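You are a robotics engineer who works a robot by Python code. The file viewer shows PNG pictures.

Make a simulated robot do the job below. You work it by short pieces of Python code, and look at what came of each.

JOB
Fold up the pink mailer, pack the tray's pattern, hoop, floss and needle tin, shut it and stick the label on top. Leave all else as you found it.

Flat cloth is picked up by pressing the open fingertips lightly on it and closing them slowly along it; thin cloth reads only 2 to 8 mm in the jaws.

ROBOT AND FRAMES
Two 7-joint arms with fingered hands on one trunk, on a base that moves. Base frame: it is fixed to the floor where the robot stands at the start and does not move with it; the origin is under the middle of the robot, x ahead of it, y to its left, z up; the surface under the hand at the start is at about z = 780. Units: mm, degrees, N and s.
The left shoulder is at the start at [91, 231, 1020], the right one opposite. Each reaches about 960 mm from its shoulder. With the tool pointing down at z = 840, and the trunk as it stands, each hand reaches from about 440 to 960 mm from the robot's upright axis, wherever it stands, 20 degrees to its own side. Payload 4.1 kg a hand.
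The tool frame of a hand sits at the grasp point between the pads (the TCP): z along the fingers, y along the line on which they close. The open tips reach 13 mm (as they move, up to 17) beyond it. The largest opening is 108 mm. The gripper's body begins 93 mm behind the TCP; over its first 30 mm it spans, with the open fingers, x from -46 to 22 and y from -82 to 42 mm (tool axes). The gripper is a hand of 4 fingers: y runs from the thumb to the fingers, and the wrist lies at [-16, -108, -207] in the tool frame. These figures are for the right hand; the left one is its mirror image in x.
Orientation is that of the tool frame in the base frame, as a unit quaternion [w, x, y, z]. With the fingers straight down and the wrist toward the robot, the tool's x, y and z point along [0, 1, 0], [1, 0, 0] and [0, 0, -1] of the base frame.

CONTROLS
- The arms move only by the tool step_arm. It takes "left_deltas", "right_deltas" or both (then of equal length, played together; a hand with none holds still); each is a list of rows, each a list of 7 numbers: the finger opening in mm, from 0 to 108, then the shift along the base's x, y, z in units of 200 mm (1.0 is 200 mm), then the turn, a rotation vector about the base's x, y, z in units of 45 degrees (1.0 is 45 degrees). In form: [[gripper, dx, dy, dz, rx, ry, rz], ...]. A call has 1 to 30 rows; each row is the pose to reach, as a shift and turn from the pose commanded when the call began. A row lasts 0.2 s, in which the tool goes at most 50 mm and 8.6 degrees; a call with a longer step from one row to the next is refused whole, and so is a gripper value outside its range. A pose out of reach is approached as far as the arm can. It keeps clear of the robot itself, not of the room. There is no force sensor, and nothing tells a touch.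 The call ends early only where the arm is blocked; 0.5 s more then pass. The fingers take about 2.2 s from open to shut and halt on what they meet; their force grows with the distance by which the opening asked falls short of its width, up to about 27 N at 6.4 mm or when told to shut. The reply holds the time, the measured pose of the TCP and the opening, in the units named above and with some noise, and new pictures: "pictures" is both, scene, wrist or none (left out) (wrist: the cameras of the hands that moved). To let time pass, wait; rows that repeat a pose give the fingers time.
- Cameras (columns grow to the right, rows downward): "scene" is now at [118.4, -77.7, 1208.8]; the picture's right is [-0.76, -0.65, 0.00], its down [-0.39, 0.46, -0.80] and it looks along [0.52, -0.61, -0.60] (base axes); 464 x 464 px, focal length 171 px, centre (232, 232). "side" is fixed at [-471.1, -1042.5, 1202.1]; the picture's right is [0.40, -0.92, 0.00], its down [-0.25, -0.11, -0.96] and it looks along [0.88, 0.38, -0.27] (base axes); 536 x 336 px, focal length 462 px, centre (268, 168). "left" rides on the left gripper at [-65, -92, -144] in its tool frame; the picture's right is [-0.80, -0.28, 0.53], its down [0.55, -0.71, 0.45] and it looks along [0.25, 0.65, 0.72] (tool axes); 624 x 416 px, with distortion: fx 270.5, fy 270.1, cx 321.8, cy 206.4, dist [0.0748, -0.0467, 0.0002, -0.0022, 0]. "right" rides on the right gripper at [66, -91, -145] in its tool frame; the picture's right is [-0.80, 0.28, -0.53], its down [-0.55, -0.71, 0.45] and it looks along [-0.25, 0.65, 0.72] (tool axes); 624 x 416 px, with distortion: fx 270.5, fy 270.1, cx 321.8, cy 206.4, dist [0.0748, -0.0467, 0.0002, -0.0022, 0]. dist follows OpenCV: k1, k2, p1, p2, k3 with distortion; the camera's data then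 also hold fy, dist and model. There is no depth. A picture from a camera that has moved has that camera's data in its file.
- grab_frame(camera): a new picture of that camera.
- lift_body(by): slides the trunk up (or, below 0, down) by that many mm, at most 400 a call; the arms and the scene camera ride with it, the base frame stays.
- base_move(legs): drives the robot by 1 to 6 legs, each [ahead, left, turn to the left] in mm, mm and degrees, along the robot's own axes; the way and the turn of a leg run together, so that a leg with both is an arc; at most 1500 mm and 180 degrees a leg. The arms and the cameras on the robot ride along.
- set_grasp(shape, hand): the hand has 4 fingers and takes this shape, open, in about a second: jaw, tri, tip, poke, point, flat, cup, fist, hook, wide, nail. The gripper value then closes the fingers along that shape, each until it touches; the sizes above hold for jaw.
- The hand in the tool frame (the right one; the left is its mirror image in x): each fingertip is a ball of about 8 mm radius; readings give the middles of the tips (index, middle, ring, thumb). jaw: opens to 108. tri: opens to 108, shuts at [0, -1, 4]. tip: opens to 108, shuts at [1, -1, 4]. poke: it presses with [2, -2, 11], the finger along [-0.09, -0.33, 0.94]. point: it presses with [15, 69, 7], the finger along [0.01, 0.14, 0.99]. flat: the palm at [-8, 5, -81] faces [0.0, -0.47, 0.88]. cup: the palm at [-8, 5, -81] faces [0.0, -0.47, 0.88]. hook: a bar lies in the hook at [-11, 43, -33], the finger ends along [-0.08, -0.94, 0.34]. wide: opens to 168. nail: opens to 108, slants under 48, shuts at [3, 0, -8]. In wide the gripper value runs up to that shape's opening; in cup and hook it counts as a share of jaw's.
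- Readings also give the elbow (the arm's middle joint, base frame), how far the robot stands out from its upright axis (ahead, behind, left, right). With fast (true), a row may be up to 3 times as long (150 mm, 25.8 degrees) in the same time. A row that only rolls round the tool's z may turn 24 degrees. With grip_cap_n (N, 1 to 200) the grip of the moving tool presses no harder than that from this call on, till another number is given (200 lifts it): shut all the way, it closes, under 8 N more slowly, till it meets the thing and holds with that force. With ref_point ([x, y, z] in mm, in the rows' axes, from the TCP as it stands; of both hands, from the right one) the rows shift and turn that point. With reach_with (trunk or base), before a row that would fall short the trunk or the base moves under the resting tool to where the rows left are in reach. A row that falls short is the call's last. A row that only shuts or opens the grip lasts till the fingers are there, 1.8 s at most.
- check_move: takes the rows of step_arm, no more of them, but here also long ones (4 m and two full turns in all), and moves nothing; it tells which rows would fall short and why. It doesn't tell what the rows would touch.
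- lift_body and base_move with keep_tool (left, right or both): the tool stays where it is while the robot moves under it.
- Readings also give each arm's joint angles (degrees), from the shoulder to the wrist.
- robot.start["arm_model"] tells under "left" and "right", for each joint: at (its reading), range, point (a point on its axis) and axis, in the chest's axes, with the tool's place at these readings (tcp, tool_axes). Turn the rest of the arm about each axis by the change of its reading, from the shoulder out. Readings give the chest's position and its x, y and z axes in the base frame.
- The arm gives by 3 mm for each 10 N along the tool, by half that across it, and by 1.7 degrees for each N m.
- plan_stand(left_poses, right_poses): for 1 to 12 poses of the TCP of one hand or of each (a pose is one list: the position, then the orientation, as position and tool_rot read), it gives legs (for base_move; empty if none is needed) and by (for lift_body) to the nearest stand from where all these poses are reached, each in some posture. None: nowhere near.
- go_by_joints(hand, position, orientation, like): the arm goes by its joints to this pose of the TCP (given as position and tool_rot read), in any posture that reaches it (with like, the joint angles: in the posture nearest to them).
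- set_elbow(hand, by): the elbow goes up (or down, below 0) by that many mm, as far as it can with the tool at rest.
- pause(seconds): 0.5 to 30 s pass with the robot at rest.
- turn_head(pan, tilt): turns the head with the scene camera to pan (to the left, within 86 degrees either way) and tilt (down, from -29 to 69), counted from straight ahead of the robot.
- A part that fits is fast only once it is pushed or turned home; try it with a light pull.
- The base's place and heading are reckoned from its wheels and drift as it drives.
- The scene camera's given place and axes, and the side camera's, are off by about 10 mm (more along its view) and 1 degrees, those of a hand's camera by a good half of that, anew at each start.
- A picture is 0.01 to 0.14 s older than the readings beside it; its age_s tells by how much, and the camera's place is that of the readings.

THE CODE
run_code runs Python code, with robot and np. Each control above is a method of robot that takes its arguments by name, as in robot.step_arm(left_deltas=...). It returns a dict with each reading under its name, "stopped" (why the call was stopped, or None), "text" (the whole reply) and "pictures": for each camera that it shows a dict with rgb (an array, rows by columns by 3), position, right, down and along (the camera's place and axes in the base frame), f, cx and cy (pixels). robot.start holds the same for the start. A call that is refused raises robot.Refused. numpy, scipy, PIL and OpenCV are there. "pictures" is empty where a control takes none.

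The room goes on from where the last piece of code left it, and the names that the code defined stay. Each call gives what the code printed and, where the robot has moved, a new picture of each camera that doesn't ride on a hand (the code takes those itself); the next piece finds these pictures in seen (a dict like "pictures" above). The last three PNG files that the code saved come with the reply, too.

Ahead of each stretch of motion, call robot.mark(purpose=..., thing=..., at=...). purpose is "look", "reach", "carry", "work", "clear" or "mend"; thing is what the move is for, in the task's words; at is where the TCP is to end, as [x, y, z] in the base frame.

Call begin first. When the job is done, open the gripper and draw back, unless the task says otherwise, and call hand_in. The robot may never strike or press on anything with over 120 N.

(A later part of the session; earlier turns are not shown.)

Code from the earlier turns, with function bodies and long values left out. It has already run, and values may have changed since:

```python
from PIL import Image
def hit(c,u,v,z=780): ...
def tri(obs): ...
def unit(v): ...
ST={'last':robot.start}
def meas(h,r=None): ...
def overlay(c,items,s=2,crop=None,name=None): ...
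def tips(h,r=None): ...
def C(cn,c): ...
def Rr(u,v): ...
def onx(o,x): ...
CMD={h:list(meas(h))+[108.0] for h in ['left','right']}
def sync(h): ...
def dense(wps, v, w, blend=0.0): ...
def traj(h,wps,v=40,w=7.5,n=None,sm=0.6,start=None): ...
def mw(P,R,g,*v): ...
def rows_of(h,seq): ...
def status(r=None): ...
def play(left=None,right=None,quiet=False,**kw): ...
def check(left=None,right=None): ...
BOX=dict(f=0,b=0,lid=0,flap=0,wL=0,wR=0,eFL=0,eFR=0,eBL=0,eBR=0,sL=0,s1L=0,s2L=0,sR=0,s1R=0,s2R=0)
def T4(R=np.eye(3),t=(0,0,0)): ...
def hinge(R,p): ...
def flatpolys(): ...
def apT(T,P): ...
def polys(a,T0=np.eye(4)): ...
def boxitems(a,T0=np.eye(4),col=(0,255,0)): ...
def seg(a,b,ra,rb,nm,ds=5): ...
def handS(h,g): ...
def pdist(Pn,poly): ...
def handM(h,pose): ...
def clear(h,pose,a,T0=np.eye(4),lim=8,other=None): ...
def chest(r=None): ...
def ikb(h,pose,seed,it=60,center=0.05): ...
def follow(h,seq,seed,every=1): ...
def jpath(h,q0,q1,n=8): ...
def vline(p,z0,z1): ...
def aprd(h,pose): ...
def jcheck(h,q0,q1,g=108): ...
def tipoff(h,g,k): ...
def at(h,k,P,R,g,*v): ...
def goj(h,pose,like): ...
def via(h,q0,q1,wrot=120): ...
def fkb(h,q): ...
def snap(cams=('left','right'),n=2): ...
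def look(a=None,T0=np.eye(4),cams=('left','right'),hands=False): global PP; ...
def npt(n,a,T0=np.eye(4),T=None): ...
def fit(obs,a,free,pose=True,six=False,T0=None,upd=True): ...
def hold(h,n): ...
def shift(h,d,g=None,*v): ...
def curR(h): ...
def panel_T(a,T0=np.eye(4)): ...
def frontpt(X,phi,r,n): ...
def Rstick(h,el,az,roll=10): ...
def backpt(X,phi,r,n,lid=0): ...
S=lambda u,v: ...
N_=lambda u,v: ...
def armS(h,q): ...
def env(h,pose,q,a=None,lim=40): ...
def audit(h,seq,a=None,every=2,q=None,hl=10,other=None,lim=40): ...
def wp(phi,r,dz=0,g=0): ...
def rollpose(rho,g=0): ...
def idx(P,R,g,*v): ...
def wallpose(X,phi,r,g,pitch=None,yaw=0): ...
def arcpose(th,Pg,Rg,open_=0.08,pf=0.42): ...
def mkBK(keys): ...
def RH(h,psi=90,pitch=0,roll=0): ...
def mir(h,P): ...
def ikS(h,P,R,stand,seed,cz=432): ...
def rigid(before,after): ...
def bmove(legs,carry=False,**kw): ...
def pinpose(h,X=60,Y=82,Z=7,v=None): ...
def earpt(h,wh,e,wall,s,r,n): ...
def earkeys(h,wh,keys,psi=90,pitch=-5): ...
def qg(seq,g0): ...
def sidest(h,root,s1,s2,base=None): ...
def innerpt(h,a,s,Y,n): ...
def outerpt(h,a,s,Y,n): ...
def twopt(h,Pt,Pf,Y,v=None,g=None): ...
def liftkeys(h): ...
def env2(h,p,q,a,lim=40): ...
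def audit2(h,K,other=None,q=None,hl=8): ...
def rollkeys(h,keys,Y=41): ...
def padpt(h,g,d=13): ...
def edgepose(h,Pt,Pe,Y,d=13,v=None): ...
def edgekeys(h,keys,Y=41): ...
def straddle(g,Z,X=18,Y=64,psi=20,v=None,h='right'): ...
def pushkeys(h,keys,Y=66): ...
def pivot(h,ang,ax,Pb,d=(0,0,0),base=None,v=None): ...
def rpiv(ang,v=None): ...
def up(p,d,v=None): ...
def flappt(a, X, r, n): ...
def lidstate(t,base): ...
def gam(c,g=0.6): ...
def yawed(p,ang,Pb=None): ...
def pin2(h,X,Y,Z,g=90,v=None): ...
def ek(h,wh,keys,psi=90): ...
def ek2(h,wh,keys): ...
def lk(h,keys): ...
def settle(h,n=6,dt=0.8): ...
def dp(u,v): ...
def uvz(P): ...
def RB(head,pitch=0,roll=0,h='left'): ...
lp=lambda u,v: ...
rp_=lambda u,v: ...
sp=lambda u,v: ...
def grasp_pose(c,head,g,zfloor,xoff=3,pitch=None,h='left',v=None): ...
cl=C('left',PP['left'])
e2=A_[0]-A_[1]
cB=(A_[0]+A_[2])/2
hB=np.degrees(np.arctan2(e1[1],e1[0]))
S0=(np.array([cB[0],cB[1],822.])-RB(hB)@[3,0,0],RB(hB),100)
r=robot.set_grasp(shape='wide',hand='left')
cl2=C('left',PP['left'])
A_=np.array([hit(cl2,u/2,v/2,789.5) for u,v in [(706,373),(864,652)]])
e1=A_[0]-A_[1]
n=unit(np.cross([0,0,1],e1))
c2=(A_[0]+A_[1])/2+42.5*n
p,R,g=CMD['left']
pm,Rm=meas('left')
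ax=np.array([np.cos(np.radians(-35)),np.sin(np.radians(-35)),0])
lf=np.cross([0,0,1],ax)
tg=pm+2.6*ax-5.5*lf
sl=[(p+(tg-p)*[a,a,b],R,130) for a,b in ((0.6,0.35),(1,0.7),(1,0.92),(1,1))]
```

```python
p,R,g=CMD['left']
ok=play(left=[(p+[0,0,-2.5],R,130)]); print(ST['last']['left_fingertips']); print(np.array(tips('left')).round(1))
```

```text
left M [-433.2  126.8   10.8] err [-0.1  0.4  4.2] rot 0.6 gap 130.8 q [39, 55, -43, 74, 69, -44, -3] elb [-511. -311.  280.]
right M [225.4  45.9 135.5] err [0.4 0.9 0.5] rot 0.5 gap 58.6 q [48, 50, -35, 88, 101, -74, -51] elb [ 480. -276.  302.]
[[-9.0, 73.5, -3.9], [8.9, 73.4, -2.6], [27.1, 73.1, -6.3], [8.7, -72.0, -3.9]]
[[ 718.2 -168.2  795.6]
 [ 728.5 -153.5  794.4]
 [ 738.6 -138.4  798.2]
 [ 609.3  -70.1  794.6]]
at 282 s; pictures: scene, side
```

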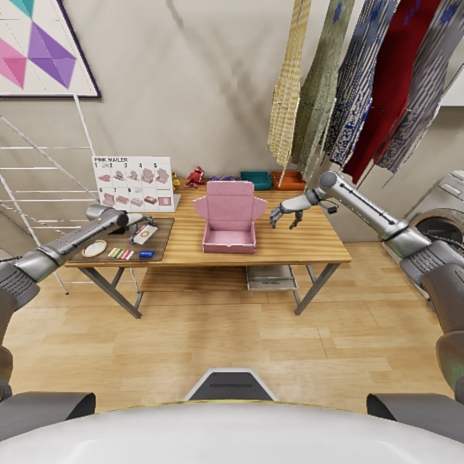

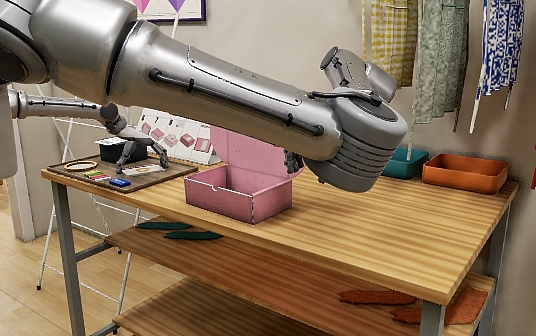

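```python
p,R,g=CMD['left']; p=p.copy(); p[2]=791.0
ok=play(left=[(p,R,130),(p,R,0)],grip_cap_n=20); print(ST['last']['left_fingertips'])
settle('left',5,0.6); status(); print(ST['last']['left_fingertips']); print(np.array(tips('left')).round(1))
look(None,cams=('left','right'),hands=True)
overlay(C('right',PP['right']),[],10,(315,55,405,135),'c.png');
```

```text
left M [-432.8  127.7   15.1] err [0.3 1.3 4.5] rot 0.6 gap 116.9 q [39, 55, -43, 75, 69, -44, -2] elb [-511. -307.  285.]
right M [225.7  46.3 135.1] err [0.7 1.3 0.1] rot 0.4 gap 58.6 q [48, 50, -35, 88, 101, -74, -51] elb [ 480. -276.  302.]
[[-10.3, 64.1, 3.1], [10.1, 68.7, 2.2], [27.1, 62.2, -0.2], [7.8, -68.5, -2.8]]
118.6 [9.7, 68.9, 1.7] [7.6, -70.1, -3.1] 283.5
115.8 [10.1, 64.9, 1.8] [7.8, -64.8, -0.8] 284.1
117.2 [10.1, 63.6, 2.5] [8.4, -66.2, -2.1] 284.7
116.7 [10.5, 63.3, 2.8] [8.0, -66.5, -1.7] 285.3
117.1 [10.2, 63.9, 3.2] [8.0, -66.5, -1.7] 285.9
left M [-433.   127.2   16.8] err [0.1 0.9 6.2] rot 0.5 gap 117.1 q [39, 55, -43, 75, 69, -45, -2] elb [-517. -308.  285.]
right M [225.7  46.3 135.2] err [0.7 1.3 0.2] rot 0.5 gap 58.6 q [48, 50, -35, 88, 101, -74, -52] elb [ 480. -276.  302.]
[[-8.7, 61.9, 4.1], [10.2, 63.9, 3.2], [27.2, 61.3, 0.4], [8.0, -66.5, -1.7]]
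[[ 709.5 -161.5  793.1]
 [ 721.9 -147.2  794.1]
 [ 729.5 -131.7  797. ]
 [ 613.8  -74.2  798.9]]
at 286 s; pictures: scene, side, a.png, b.png, c.png
```

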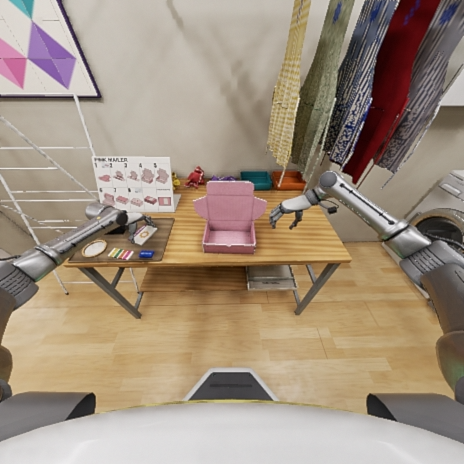

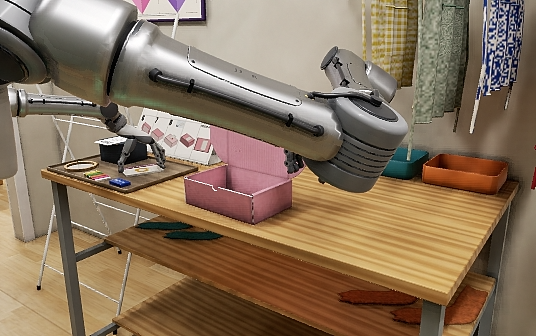

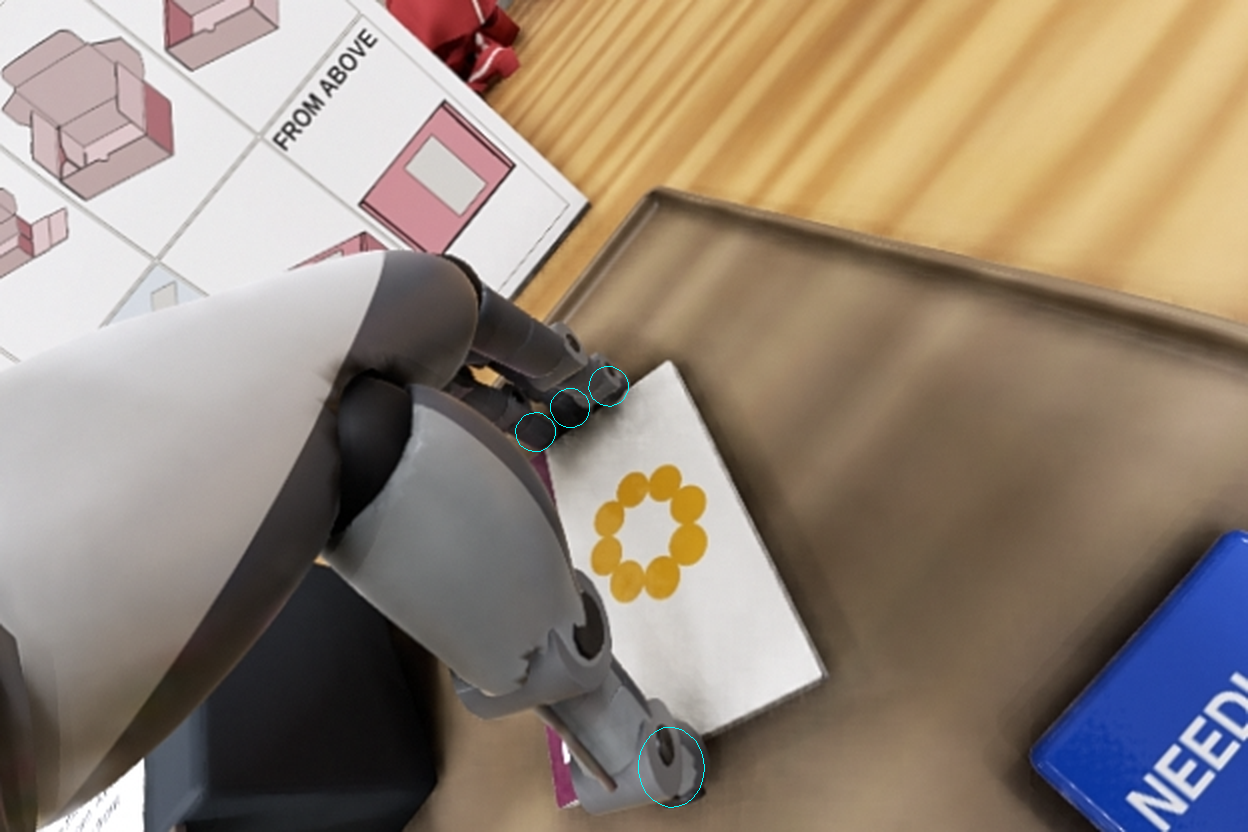

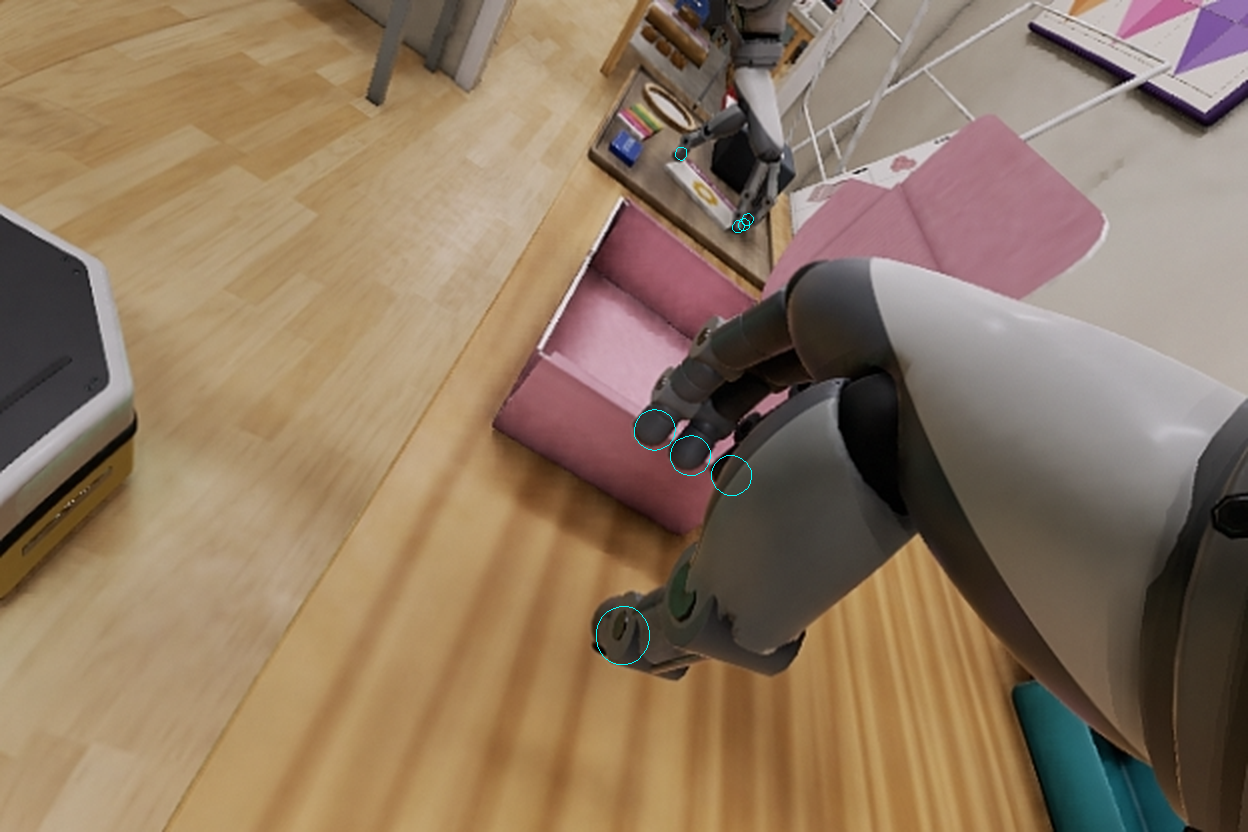

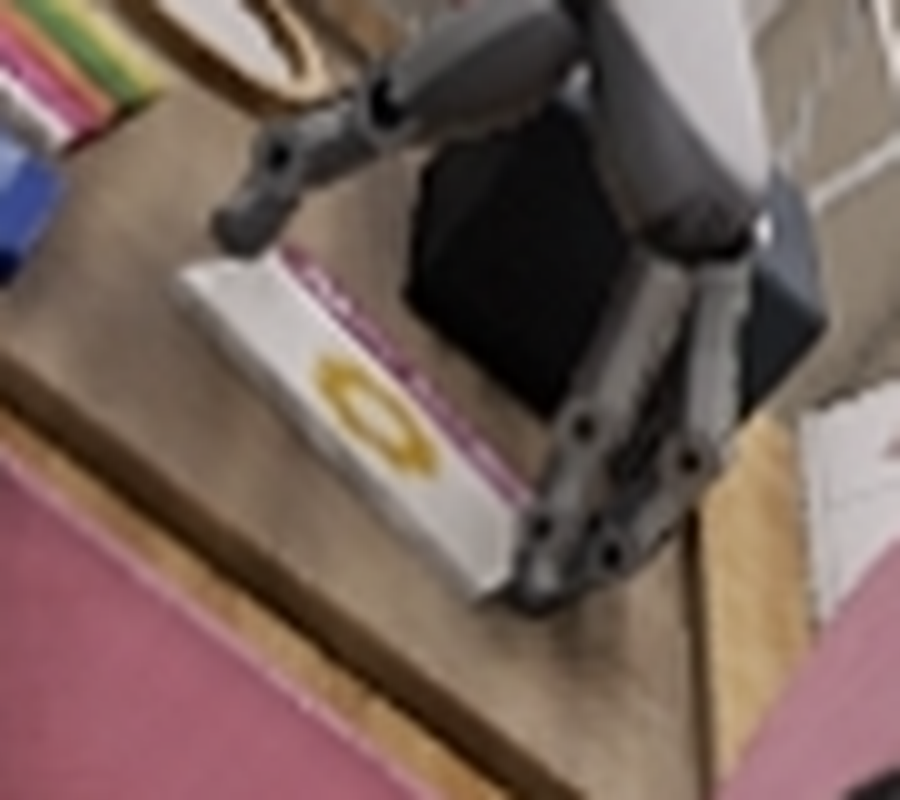

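```python
p,R,g=CMD['left']
R2=RB(-35,1.8); p2=p-3.0*ax; p2[2]=790.5
robot.mark(purpose='mend',thing='pattern',at=[float(x) for x in p2])
ok=play(left=[(p+[0,0,2],R,130),(p+[0,0,2],R,130),(p2,R2,130)]); print(ST['last']['left_fingertips']); print(np.array(tips('left')).round(1))
ok=play(left=[(p2,R2,0)]); print(ST['last']['left_fingertips'])
settle('left',4,0.6); status(); print(ST['last']['left_fingertips']); print(np.array(tips('left')).round(1))
look(None,cams=('left','right'),hands=True)
overlay(C('right',PP['right']),[],10,(315,55,405,135),'c.png');
```

```text
left M [-433.7  123.5   11.2] err [ 0.6 -0.1  1.1] rot 0.6 gap 131.0 q [37, 56, -42, 76, 68, -43, -1] elb [-518. -318.  282.]
right M [225.2  46.2 134.6] err [ 0.2  1.2 -0.4] rot 0.5 gap 58.6 q [48, 50, -35, 88, 101, -74, -51] elb [ 480. -276.  302.]
[[-9.4, 73.3, -2.9], [10.0, 71.5, -2.3], [26.4, 73.5, -6.2], [8.6, -72.0, -4.2]]
[[ 715.1 -166.7  796.4]
 [ 724.7 -149.7  795.8]
 [ 735.5 -137.3  799.8]
 [ 605.7  -69.4  793.9]]
left M [-433.   125.1   13.4] err [1.2 1.5 3.3] rot 0.7 gap 116.2 q [37, 56, -42, 76, 68, -43, -1] elb [-520. -318.  280.]
right M [225.5  46.  134.7] err [ 0.5  1.  -0.3] rot 0.5 gap 58.6 q [48, 50, -35, 88, 101, -74, -51] elb [ 480. -276.  302.]
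[[-9.4, 65.2, 2.6], [9.9, 66.6, 2.2], [27.1, 64.3, 0.3], [7.9, -68.9, -2.0]]
115.9 [10.3, 63.6, 3.2] [8.6, -69.6, -2.5] 288.5
112.6 [10.1, 62.6, 3.9] [8.4, -66.4, 0.0] 289.1
110.9 [9.9, 64.2, 3.5] [8.1, -65.0, 0.1] 289.7
104.9 [10.8, 63.4, 4.3] [8.1, -65.0, 0.1] 290.3
left M [-433.5  123.9   15.4] err [0.7 0.3 5.3] rot 0.7 gap 104.9 q [38, 56, -42, 76, 67, -43, -1] elb [-515. -319.  280.]
right M [226.1  45.4 135.5] err [1.1 0.4 0.5] rot 0.5 gap 58.6 q [48, 50, -35, 88, 101, -74, -52] elb [ 479. -274.  301.]
[[-8.9, 62.0, 2.9], [10.8, 63.4, 4.3], [27.5, 57.5, -0.1], [8.1, -65.0, 0.1]]
[[ 706.8 -160.   795. ]
 [ 719.1 -144.6  793.7]
 [ 723.5 -127.4  798. ]
 [ 611.6  -74.2  793.5]]
at 290 s; pictures: scene, side, a.png, b.png, c.png
```

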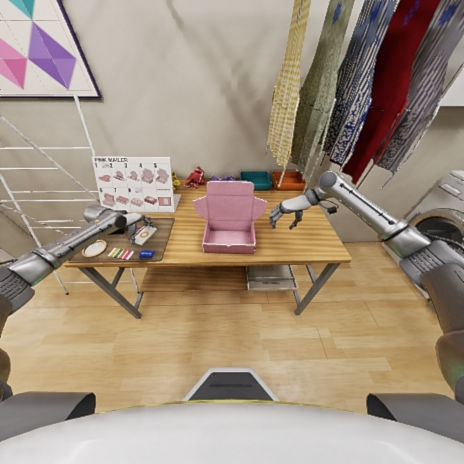

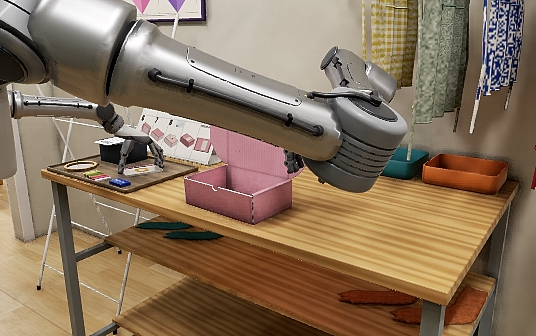

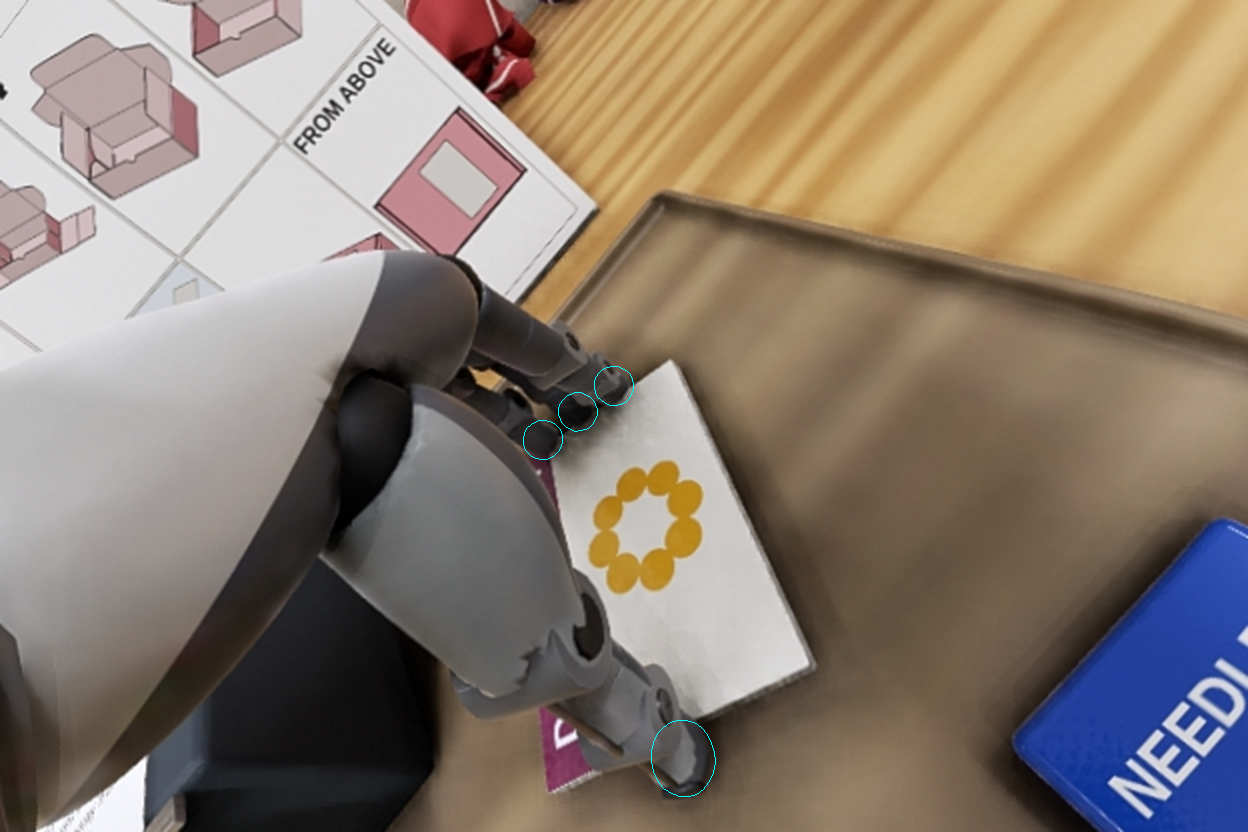

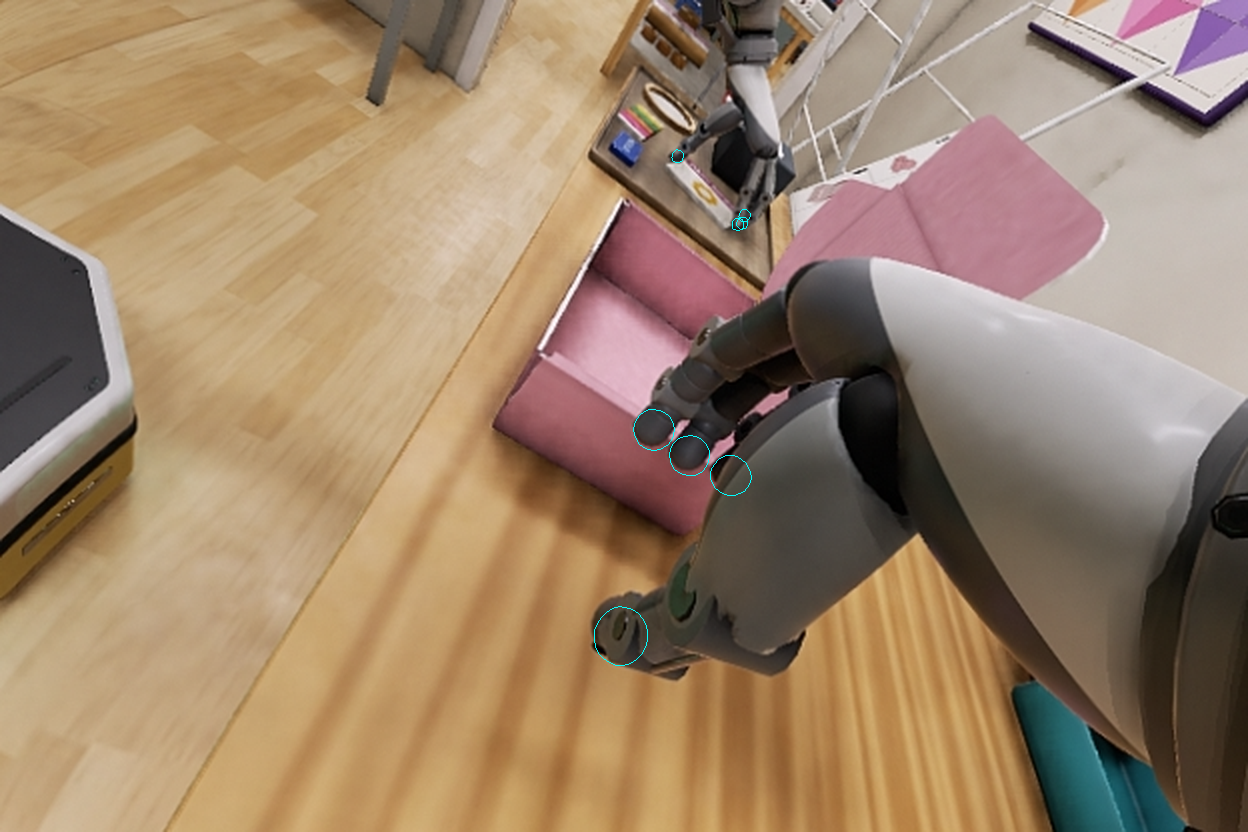

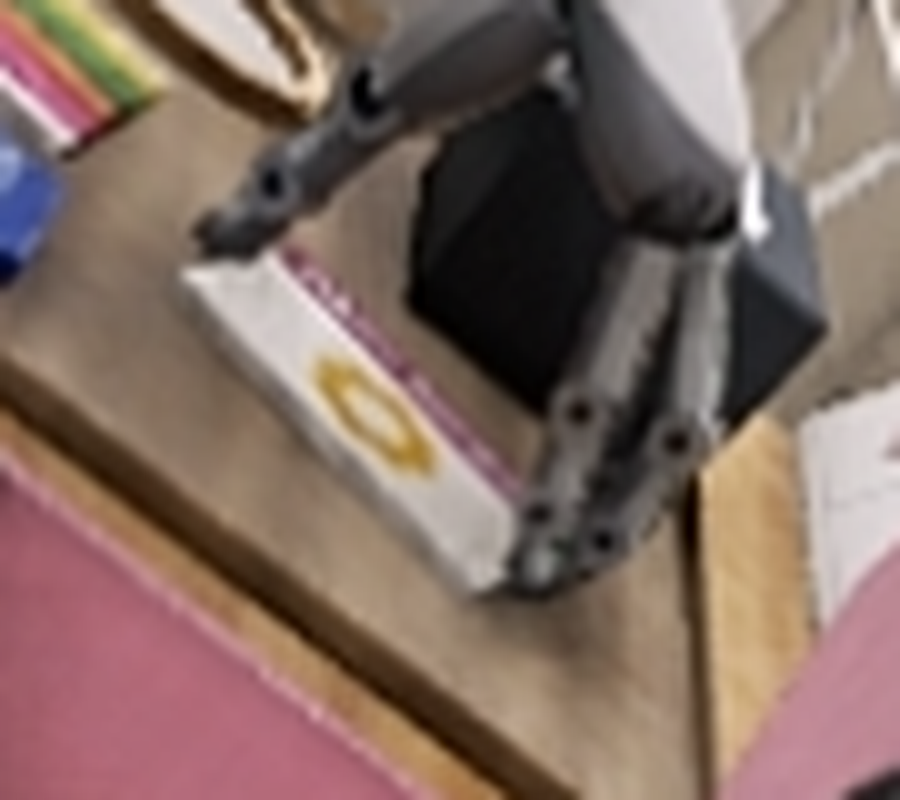

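```python
p,R,g=CMD['left']
sl=[(p+[0,0,z],R,0) for z in (3,6,9,13,18)]
robot.mark(purpose='carry',thing='pattern',at=[float(x) for x in sl[-1][0]])
ok=play(left=sl); print(ST['last']['left_fingertips']); print(np.array(tips('left')).round(1))
look(None,cams=('left','right'),hands=True)
overlay(C('right',PP['right']),[],10,(315,55,405,135),'c.png');
```

```text
left M [-433.5  122.7   30.5] err [ 0.7 -0.9  2.4] rot 0.6 gap 96.7 q [38, 57, -42, 78, 68, -44, 0] elb [-523. -321.  286.]
right M [225.5  45.8 135.6] err [0.5 0.8 0.6] rot 0.5 gap 58.6 q [48, 50, -35, 88, 101, -74, -51] elb [ 479. -276.  302.]
[[-7.7, 51.8, 6.3], [9.6, 56.5, 5.4], [26.5, 55.4, 0.0], [5.0, -51.8, 2.6]]
[[ 697.9 -153.1  806.2]
 [ 711.5 -141.5  807.2]
 [ 720.  -126.9  812.6]
 [ 619.6  -84.   806.7]]
at 292 s; pictures: scene, side, a.png, b.png, c.png
```

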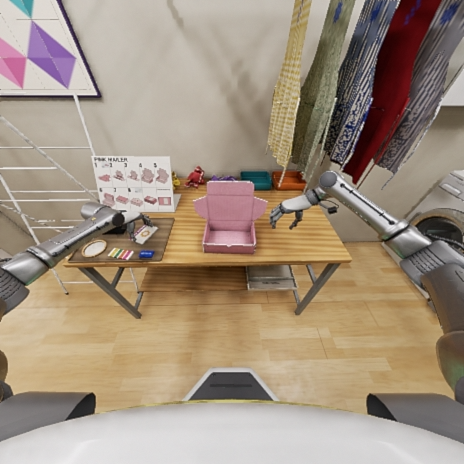

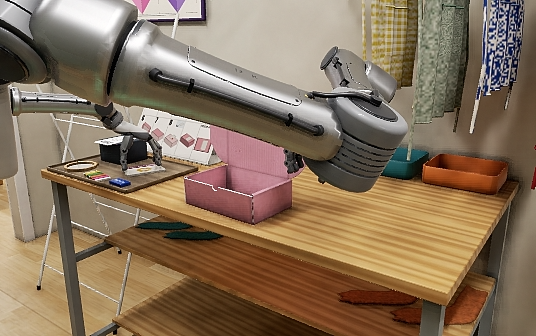

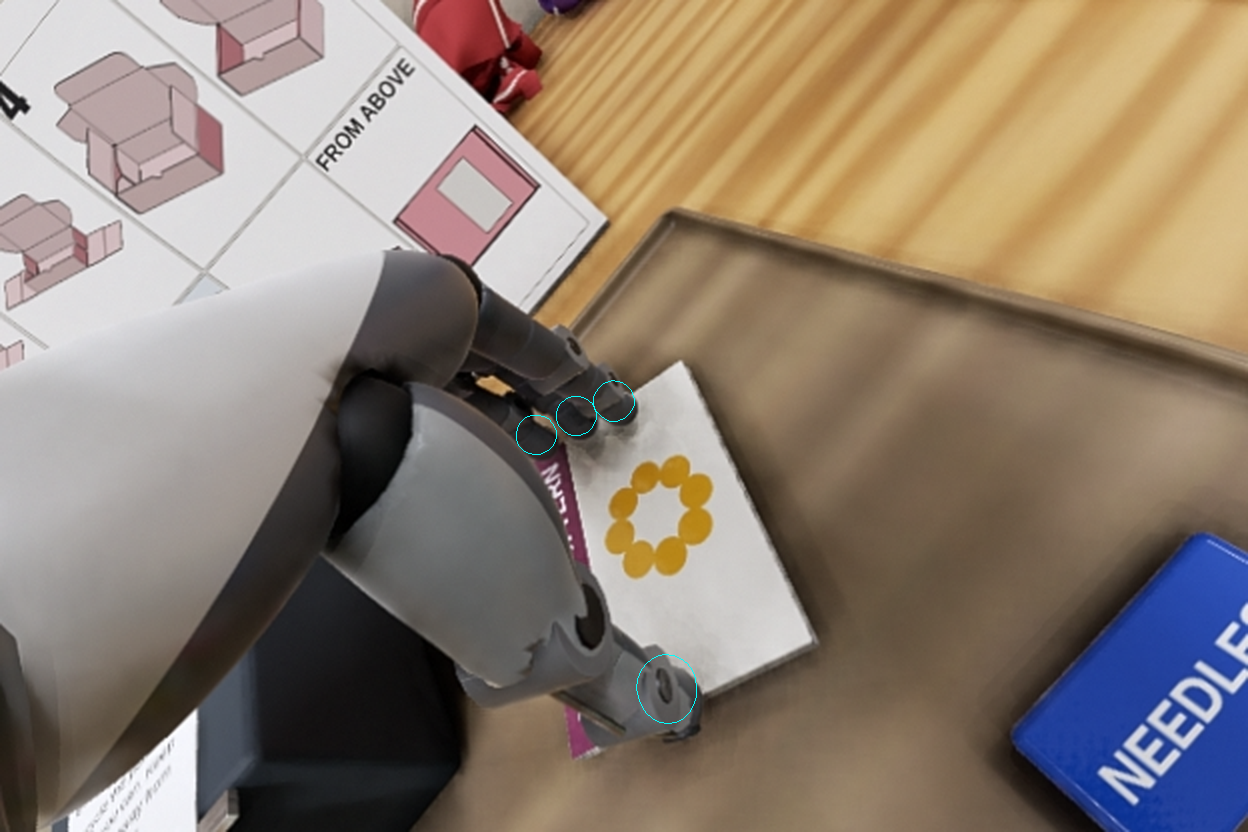

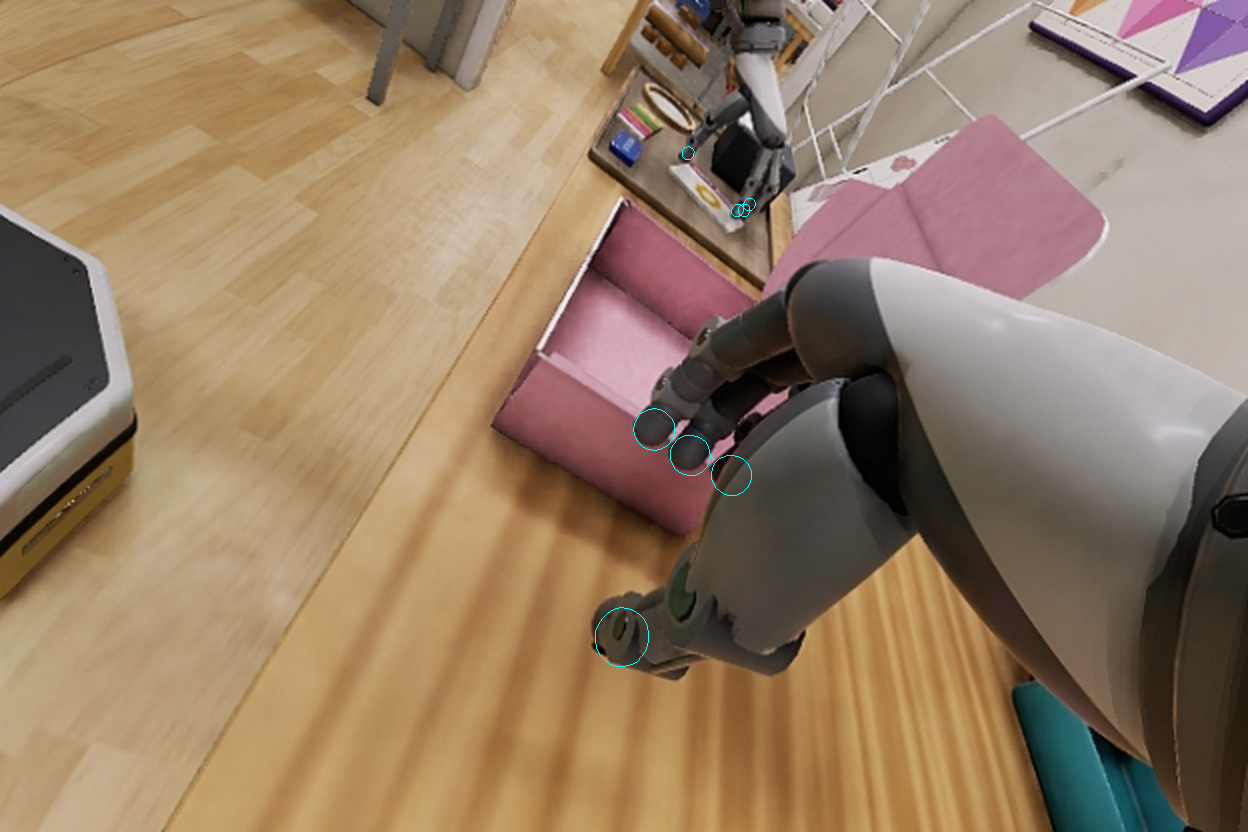

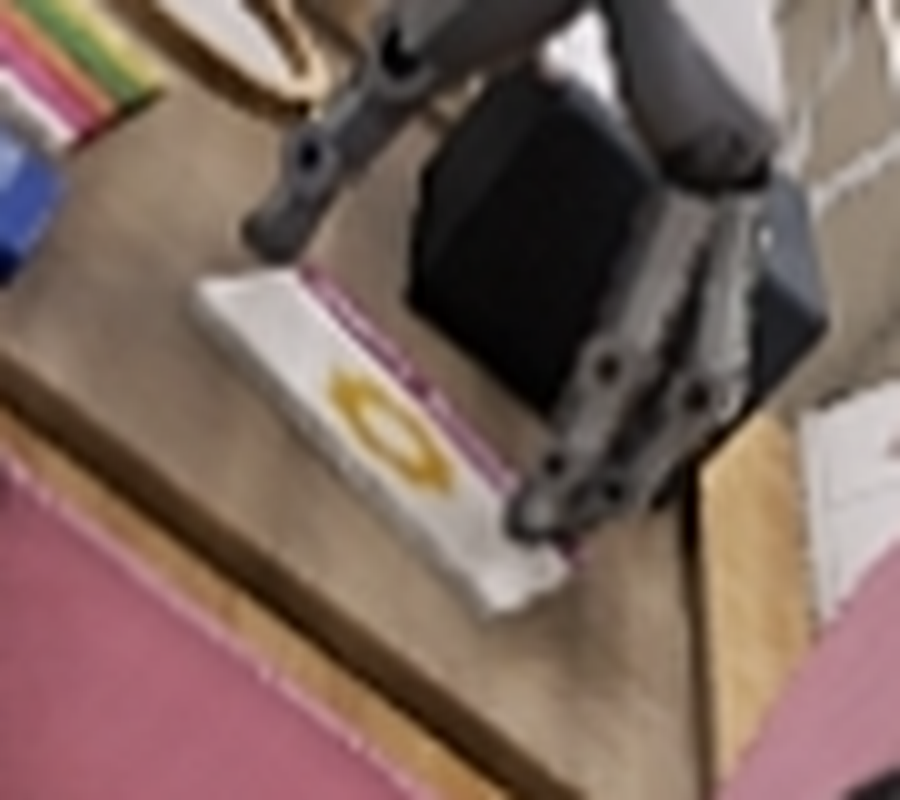

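```python
PP=look(None,cams=('left','scene','side'))
r=ST['last']; print(r['text'])
im=Image.fromarray(PP['scene']['rgb']).resize((1392,1392),Image.LANCZOS); im.save('b.png')
```

```text
time_s: 291.8
left_position: [659.4, -117.4, 810.9]
left_tool_rot: [0.013, 0.885, 0.466, 0.008]
left_finger_gap: 96.7
left_shape: wide
left_fingertips: [[-7.7, 51.8, 6.3], [9.6, 56.5, 5.4], [26.5, 55.4, 0.0], [5.0, -51.8, 2.6]]
left_joint angles: [37.5, 57.3, -41.7, 78.5, 67.7, -44.3, 0.1]
left_elbow: [246.7, 68.8, 1066.5]
right_position: [437.8, -742.8, 916.0]
right_tool_rot: [0.01, 0.153, 0.986, 0.065]
right_finger_gap: 58.6
right_shape: jaw
right_fingertips: [[8.5, 38.0, 3.7], [-9.9, 37.7, 4.0], [-28.0, 37.9, 0.0], [-4.4, -38.4, 2.2]]
right_joint angles: [48.1, 49.6, -35.2, 88.5, 100.8, -74.2, -51.4]
right_elbow: [68.1, -918.4, 1082.3]
left joints allow a turn about the tool's z of: [50.0, -140.0]
trunk travel left (down, up): [-719.0, 221.0]
robot x, y, heading: [-157.6, -374.4, -13.9]
stands out: [814.0, 289.0, 605.0, 563.0]
chest position: [-153.5, -373.1, 1212.6]
chest axes: [[0.9711, -0.2388, -0.0043], [0.2388, 0.9711, -0.0004], [0.0042, -0.0006, 1.0]]
head pan, tilt: [0.0, 44.9]
at 294 s; pictures: a.png, c.png, b.png
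```

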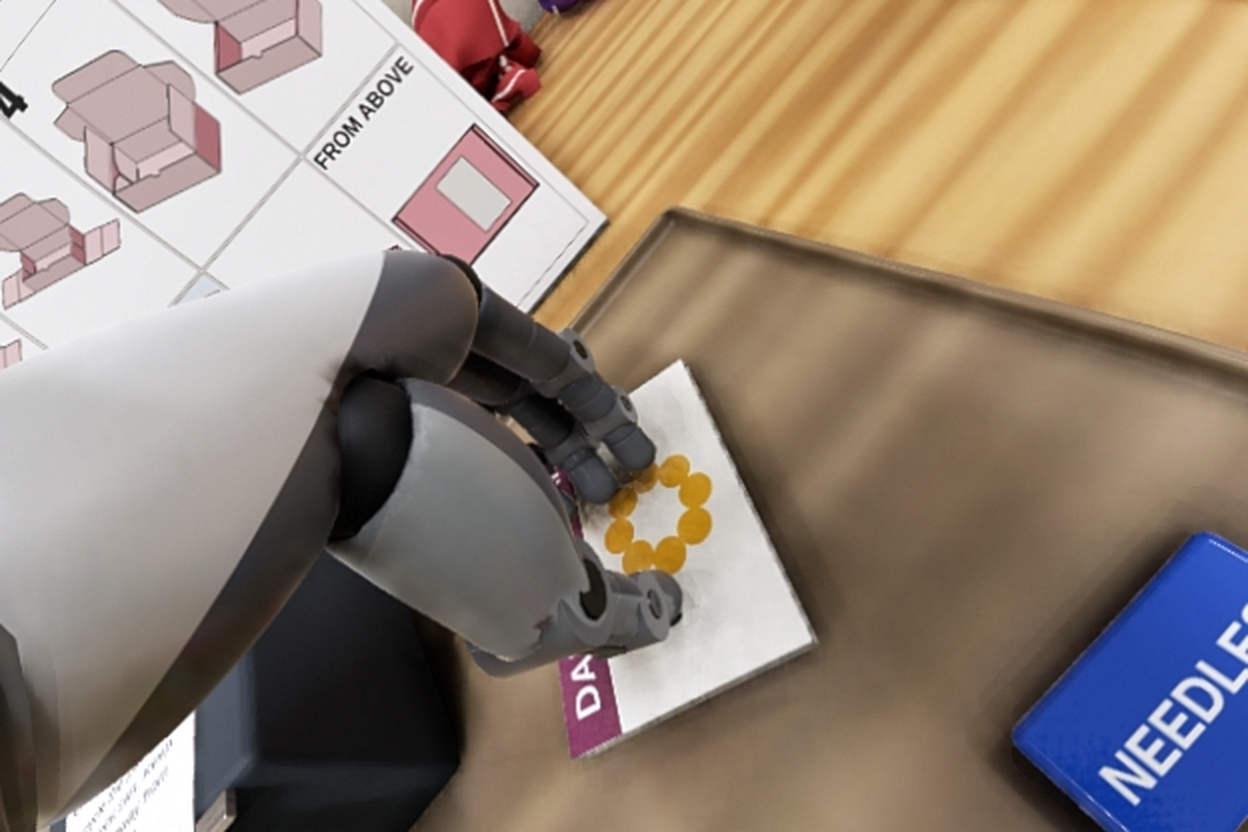

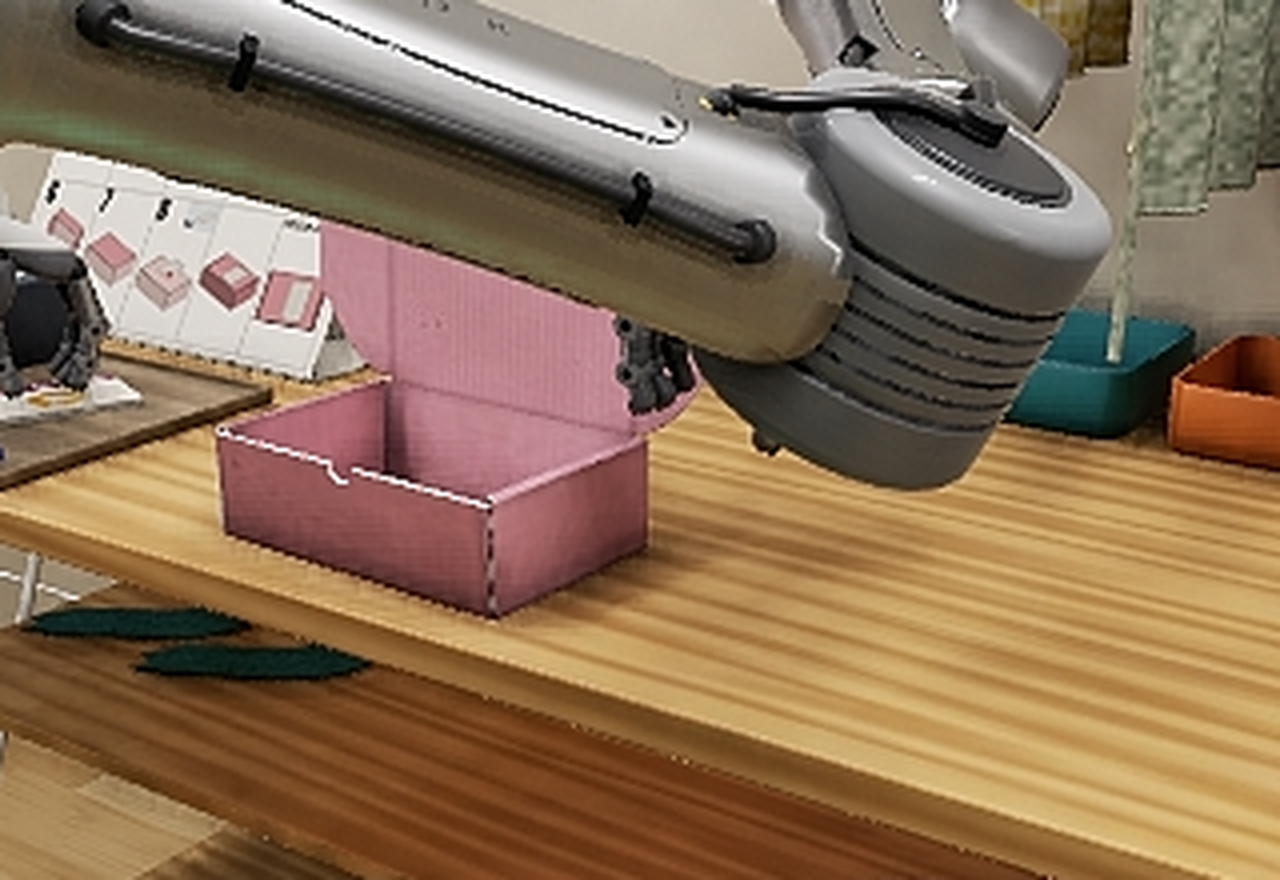

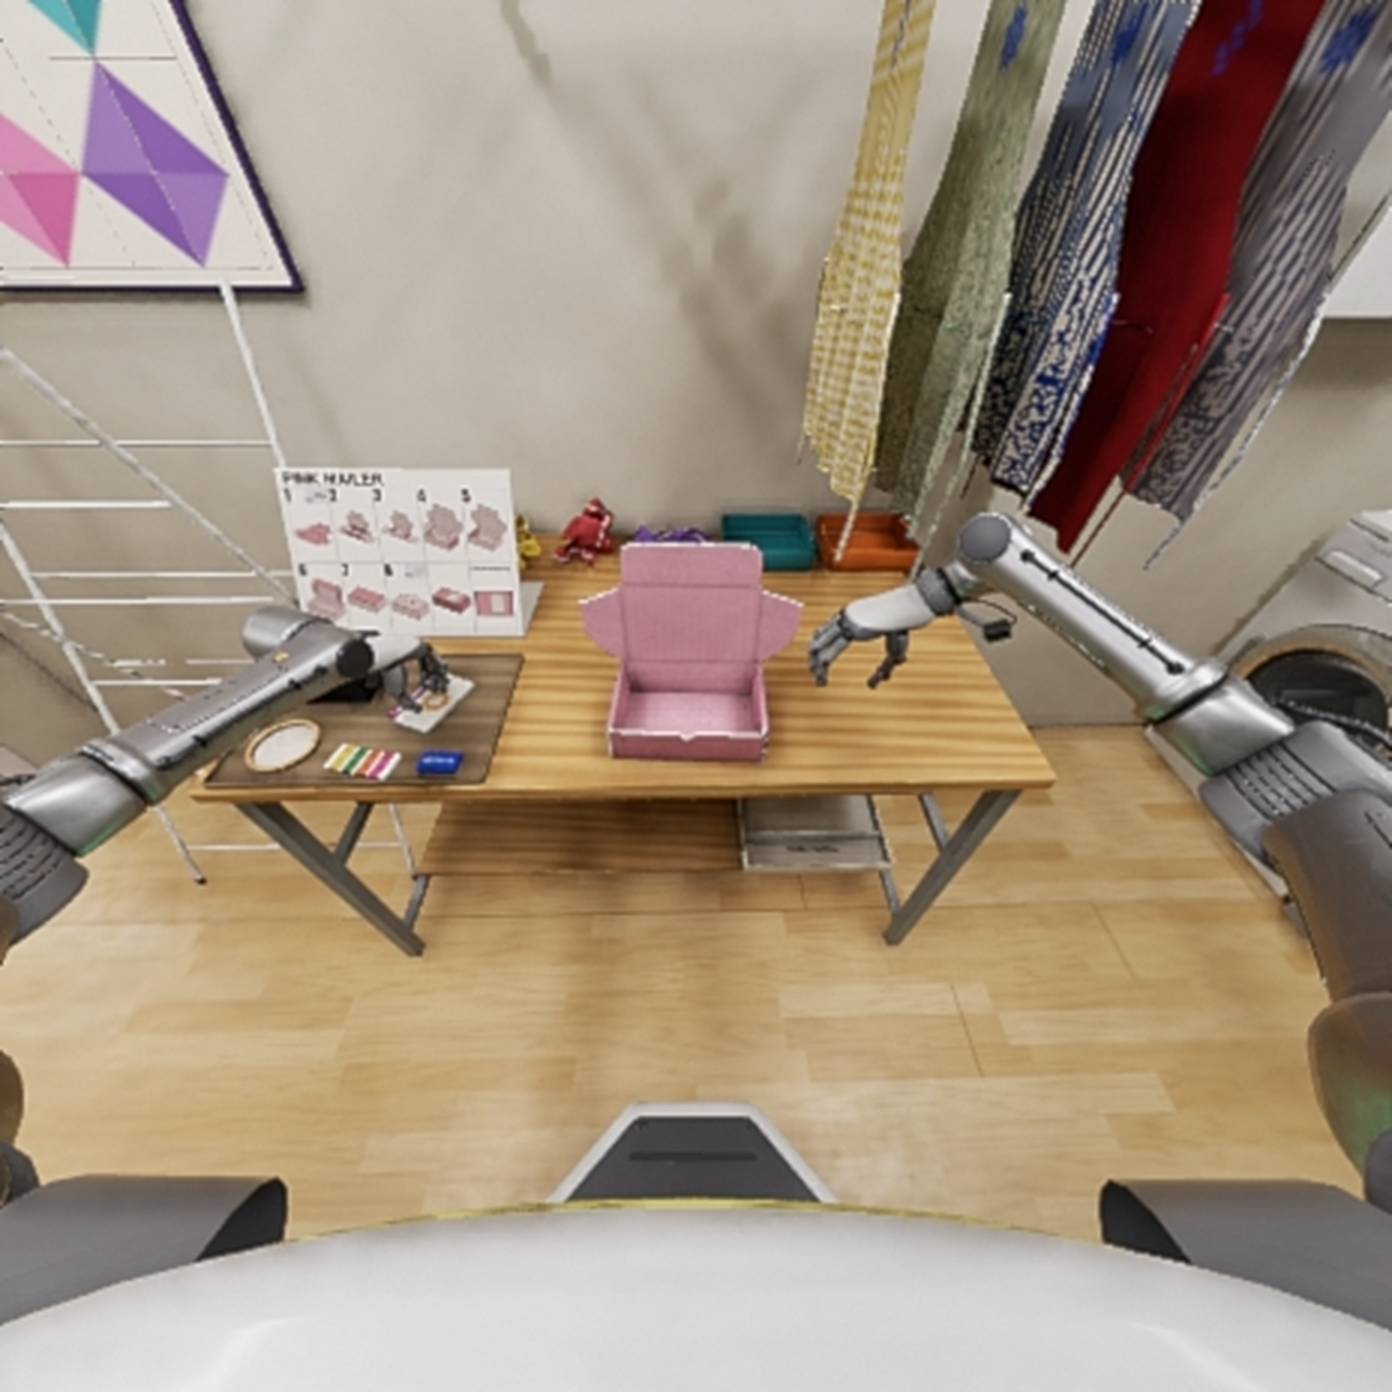

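```python
P1=snap(('left',),6)['left']; c=C('left',P1)
overlay(c,[],8,(270,270,430,390),'a.png')
overlay(c,[],8,(260,165,380,270),'b.png')
print(c['position'])
```

```text
[ 541.4 -117.1  946.8]
at 295 s; pictures: a.png, b.png
```

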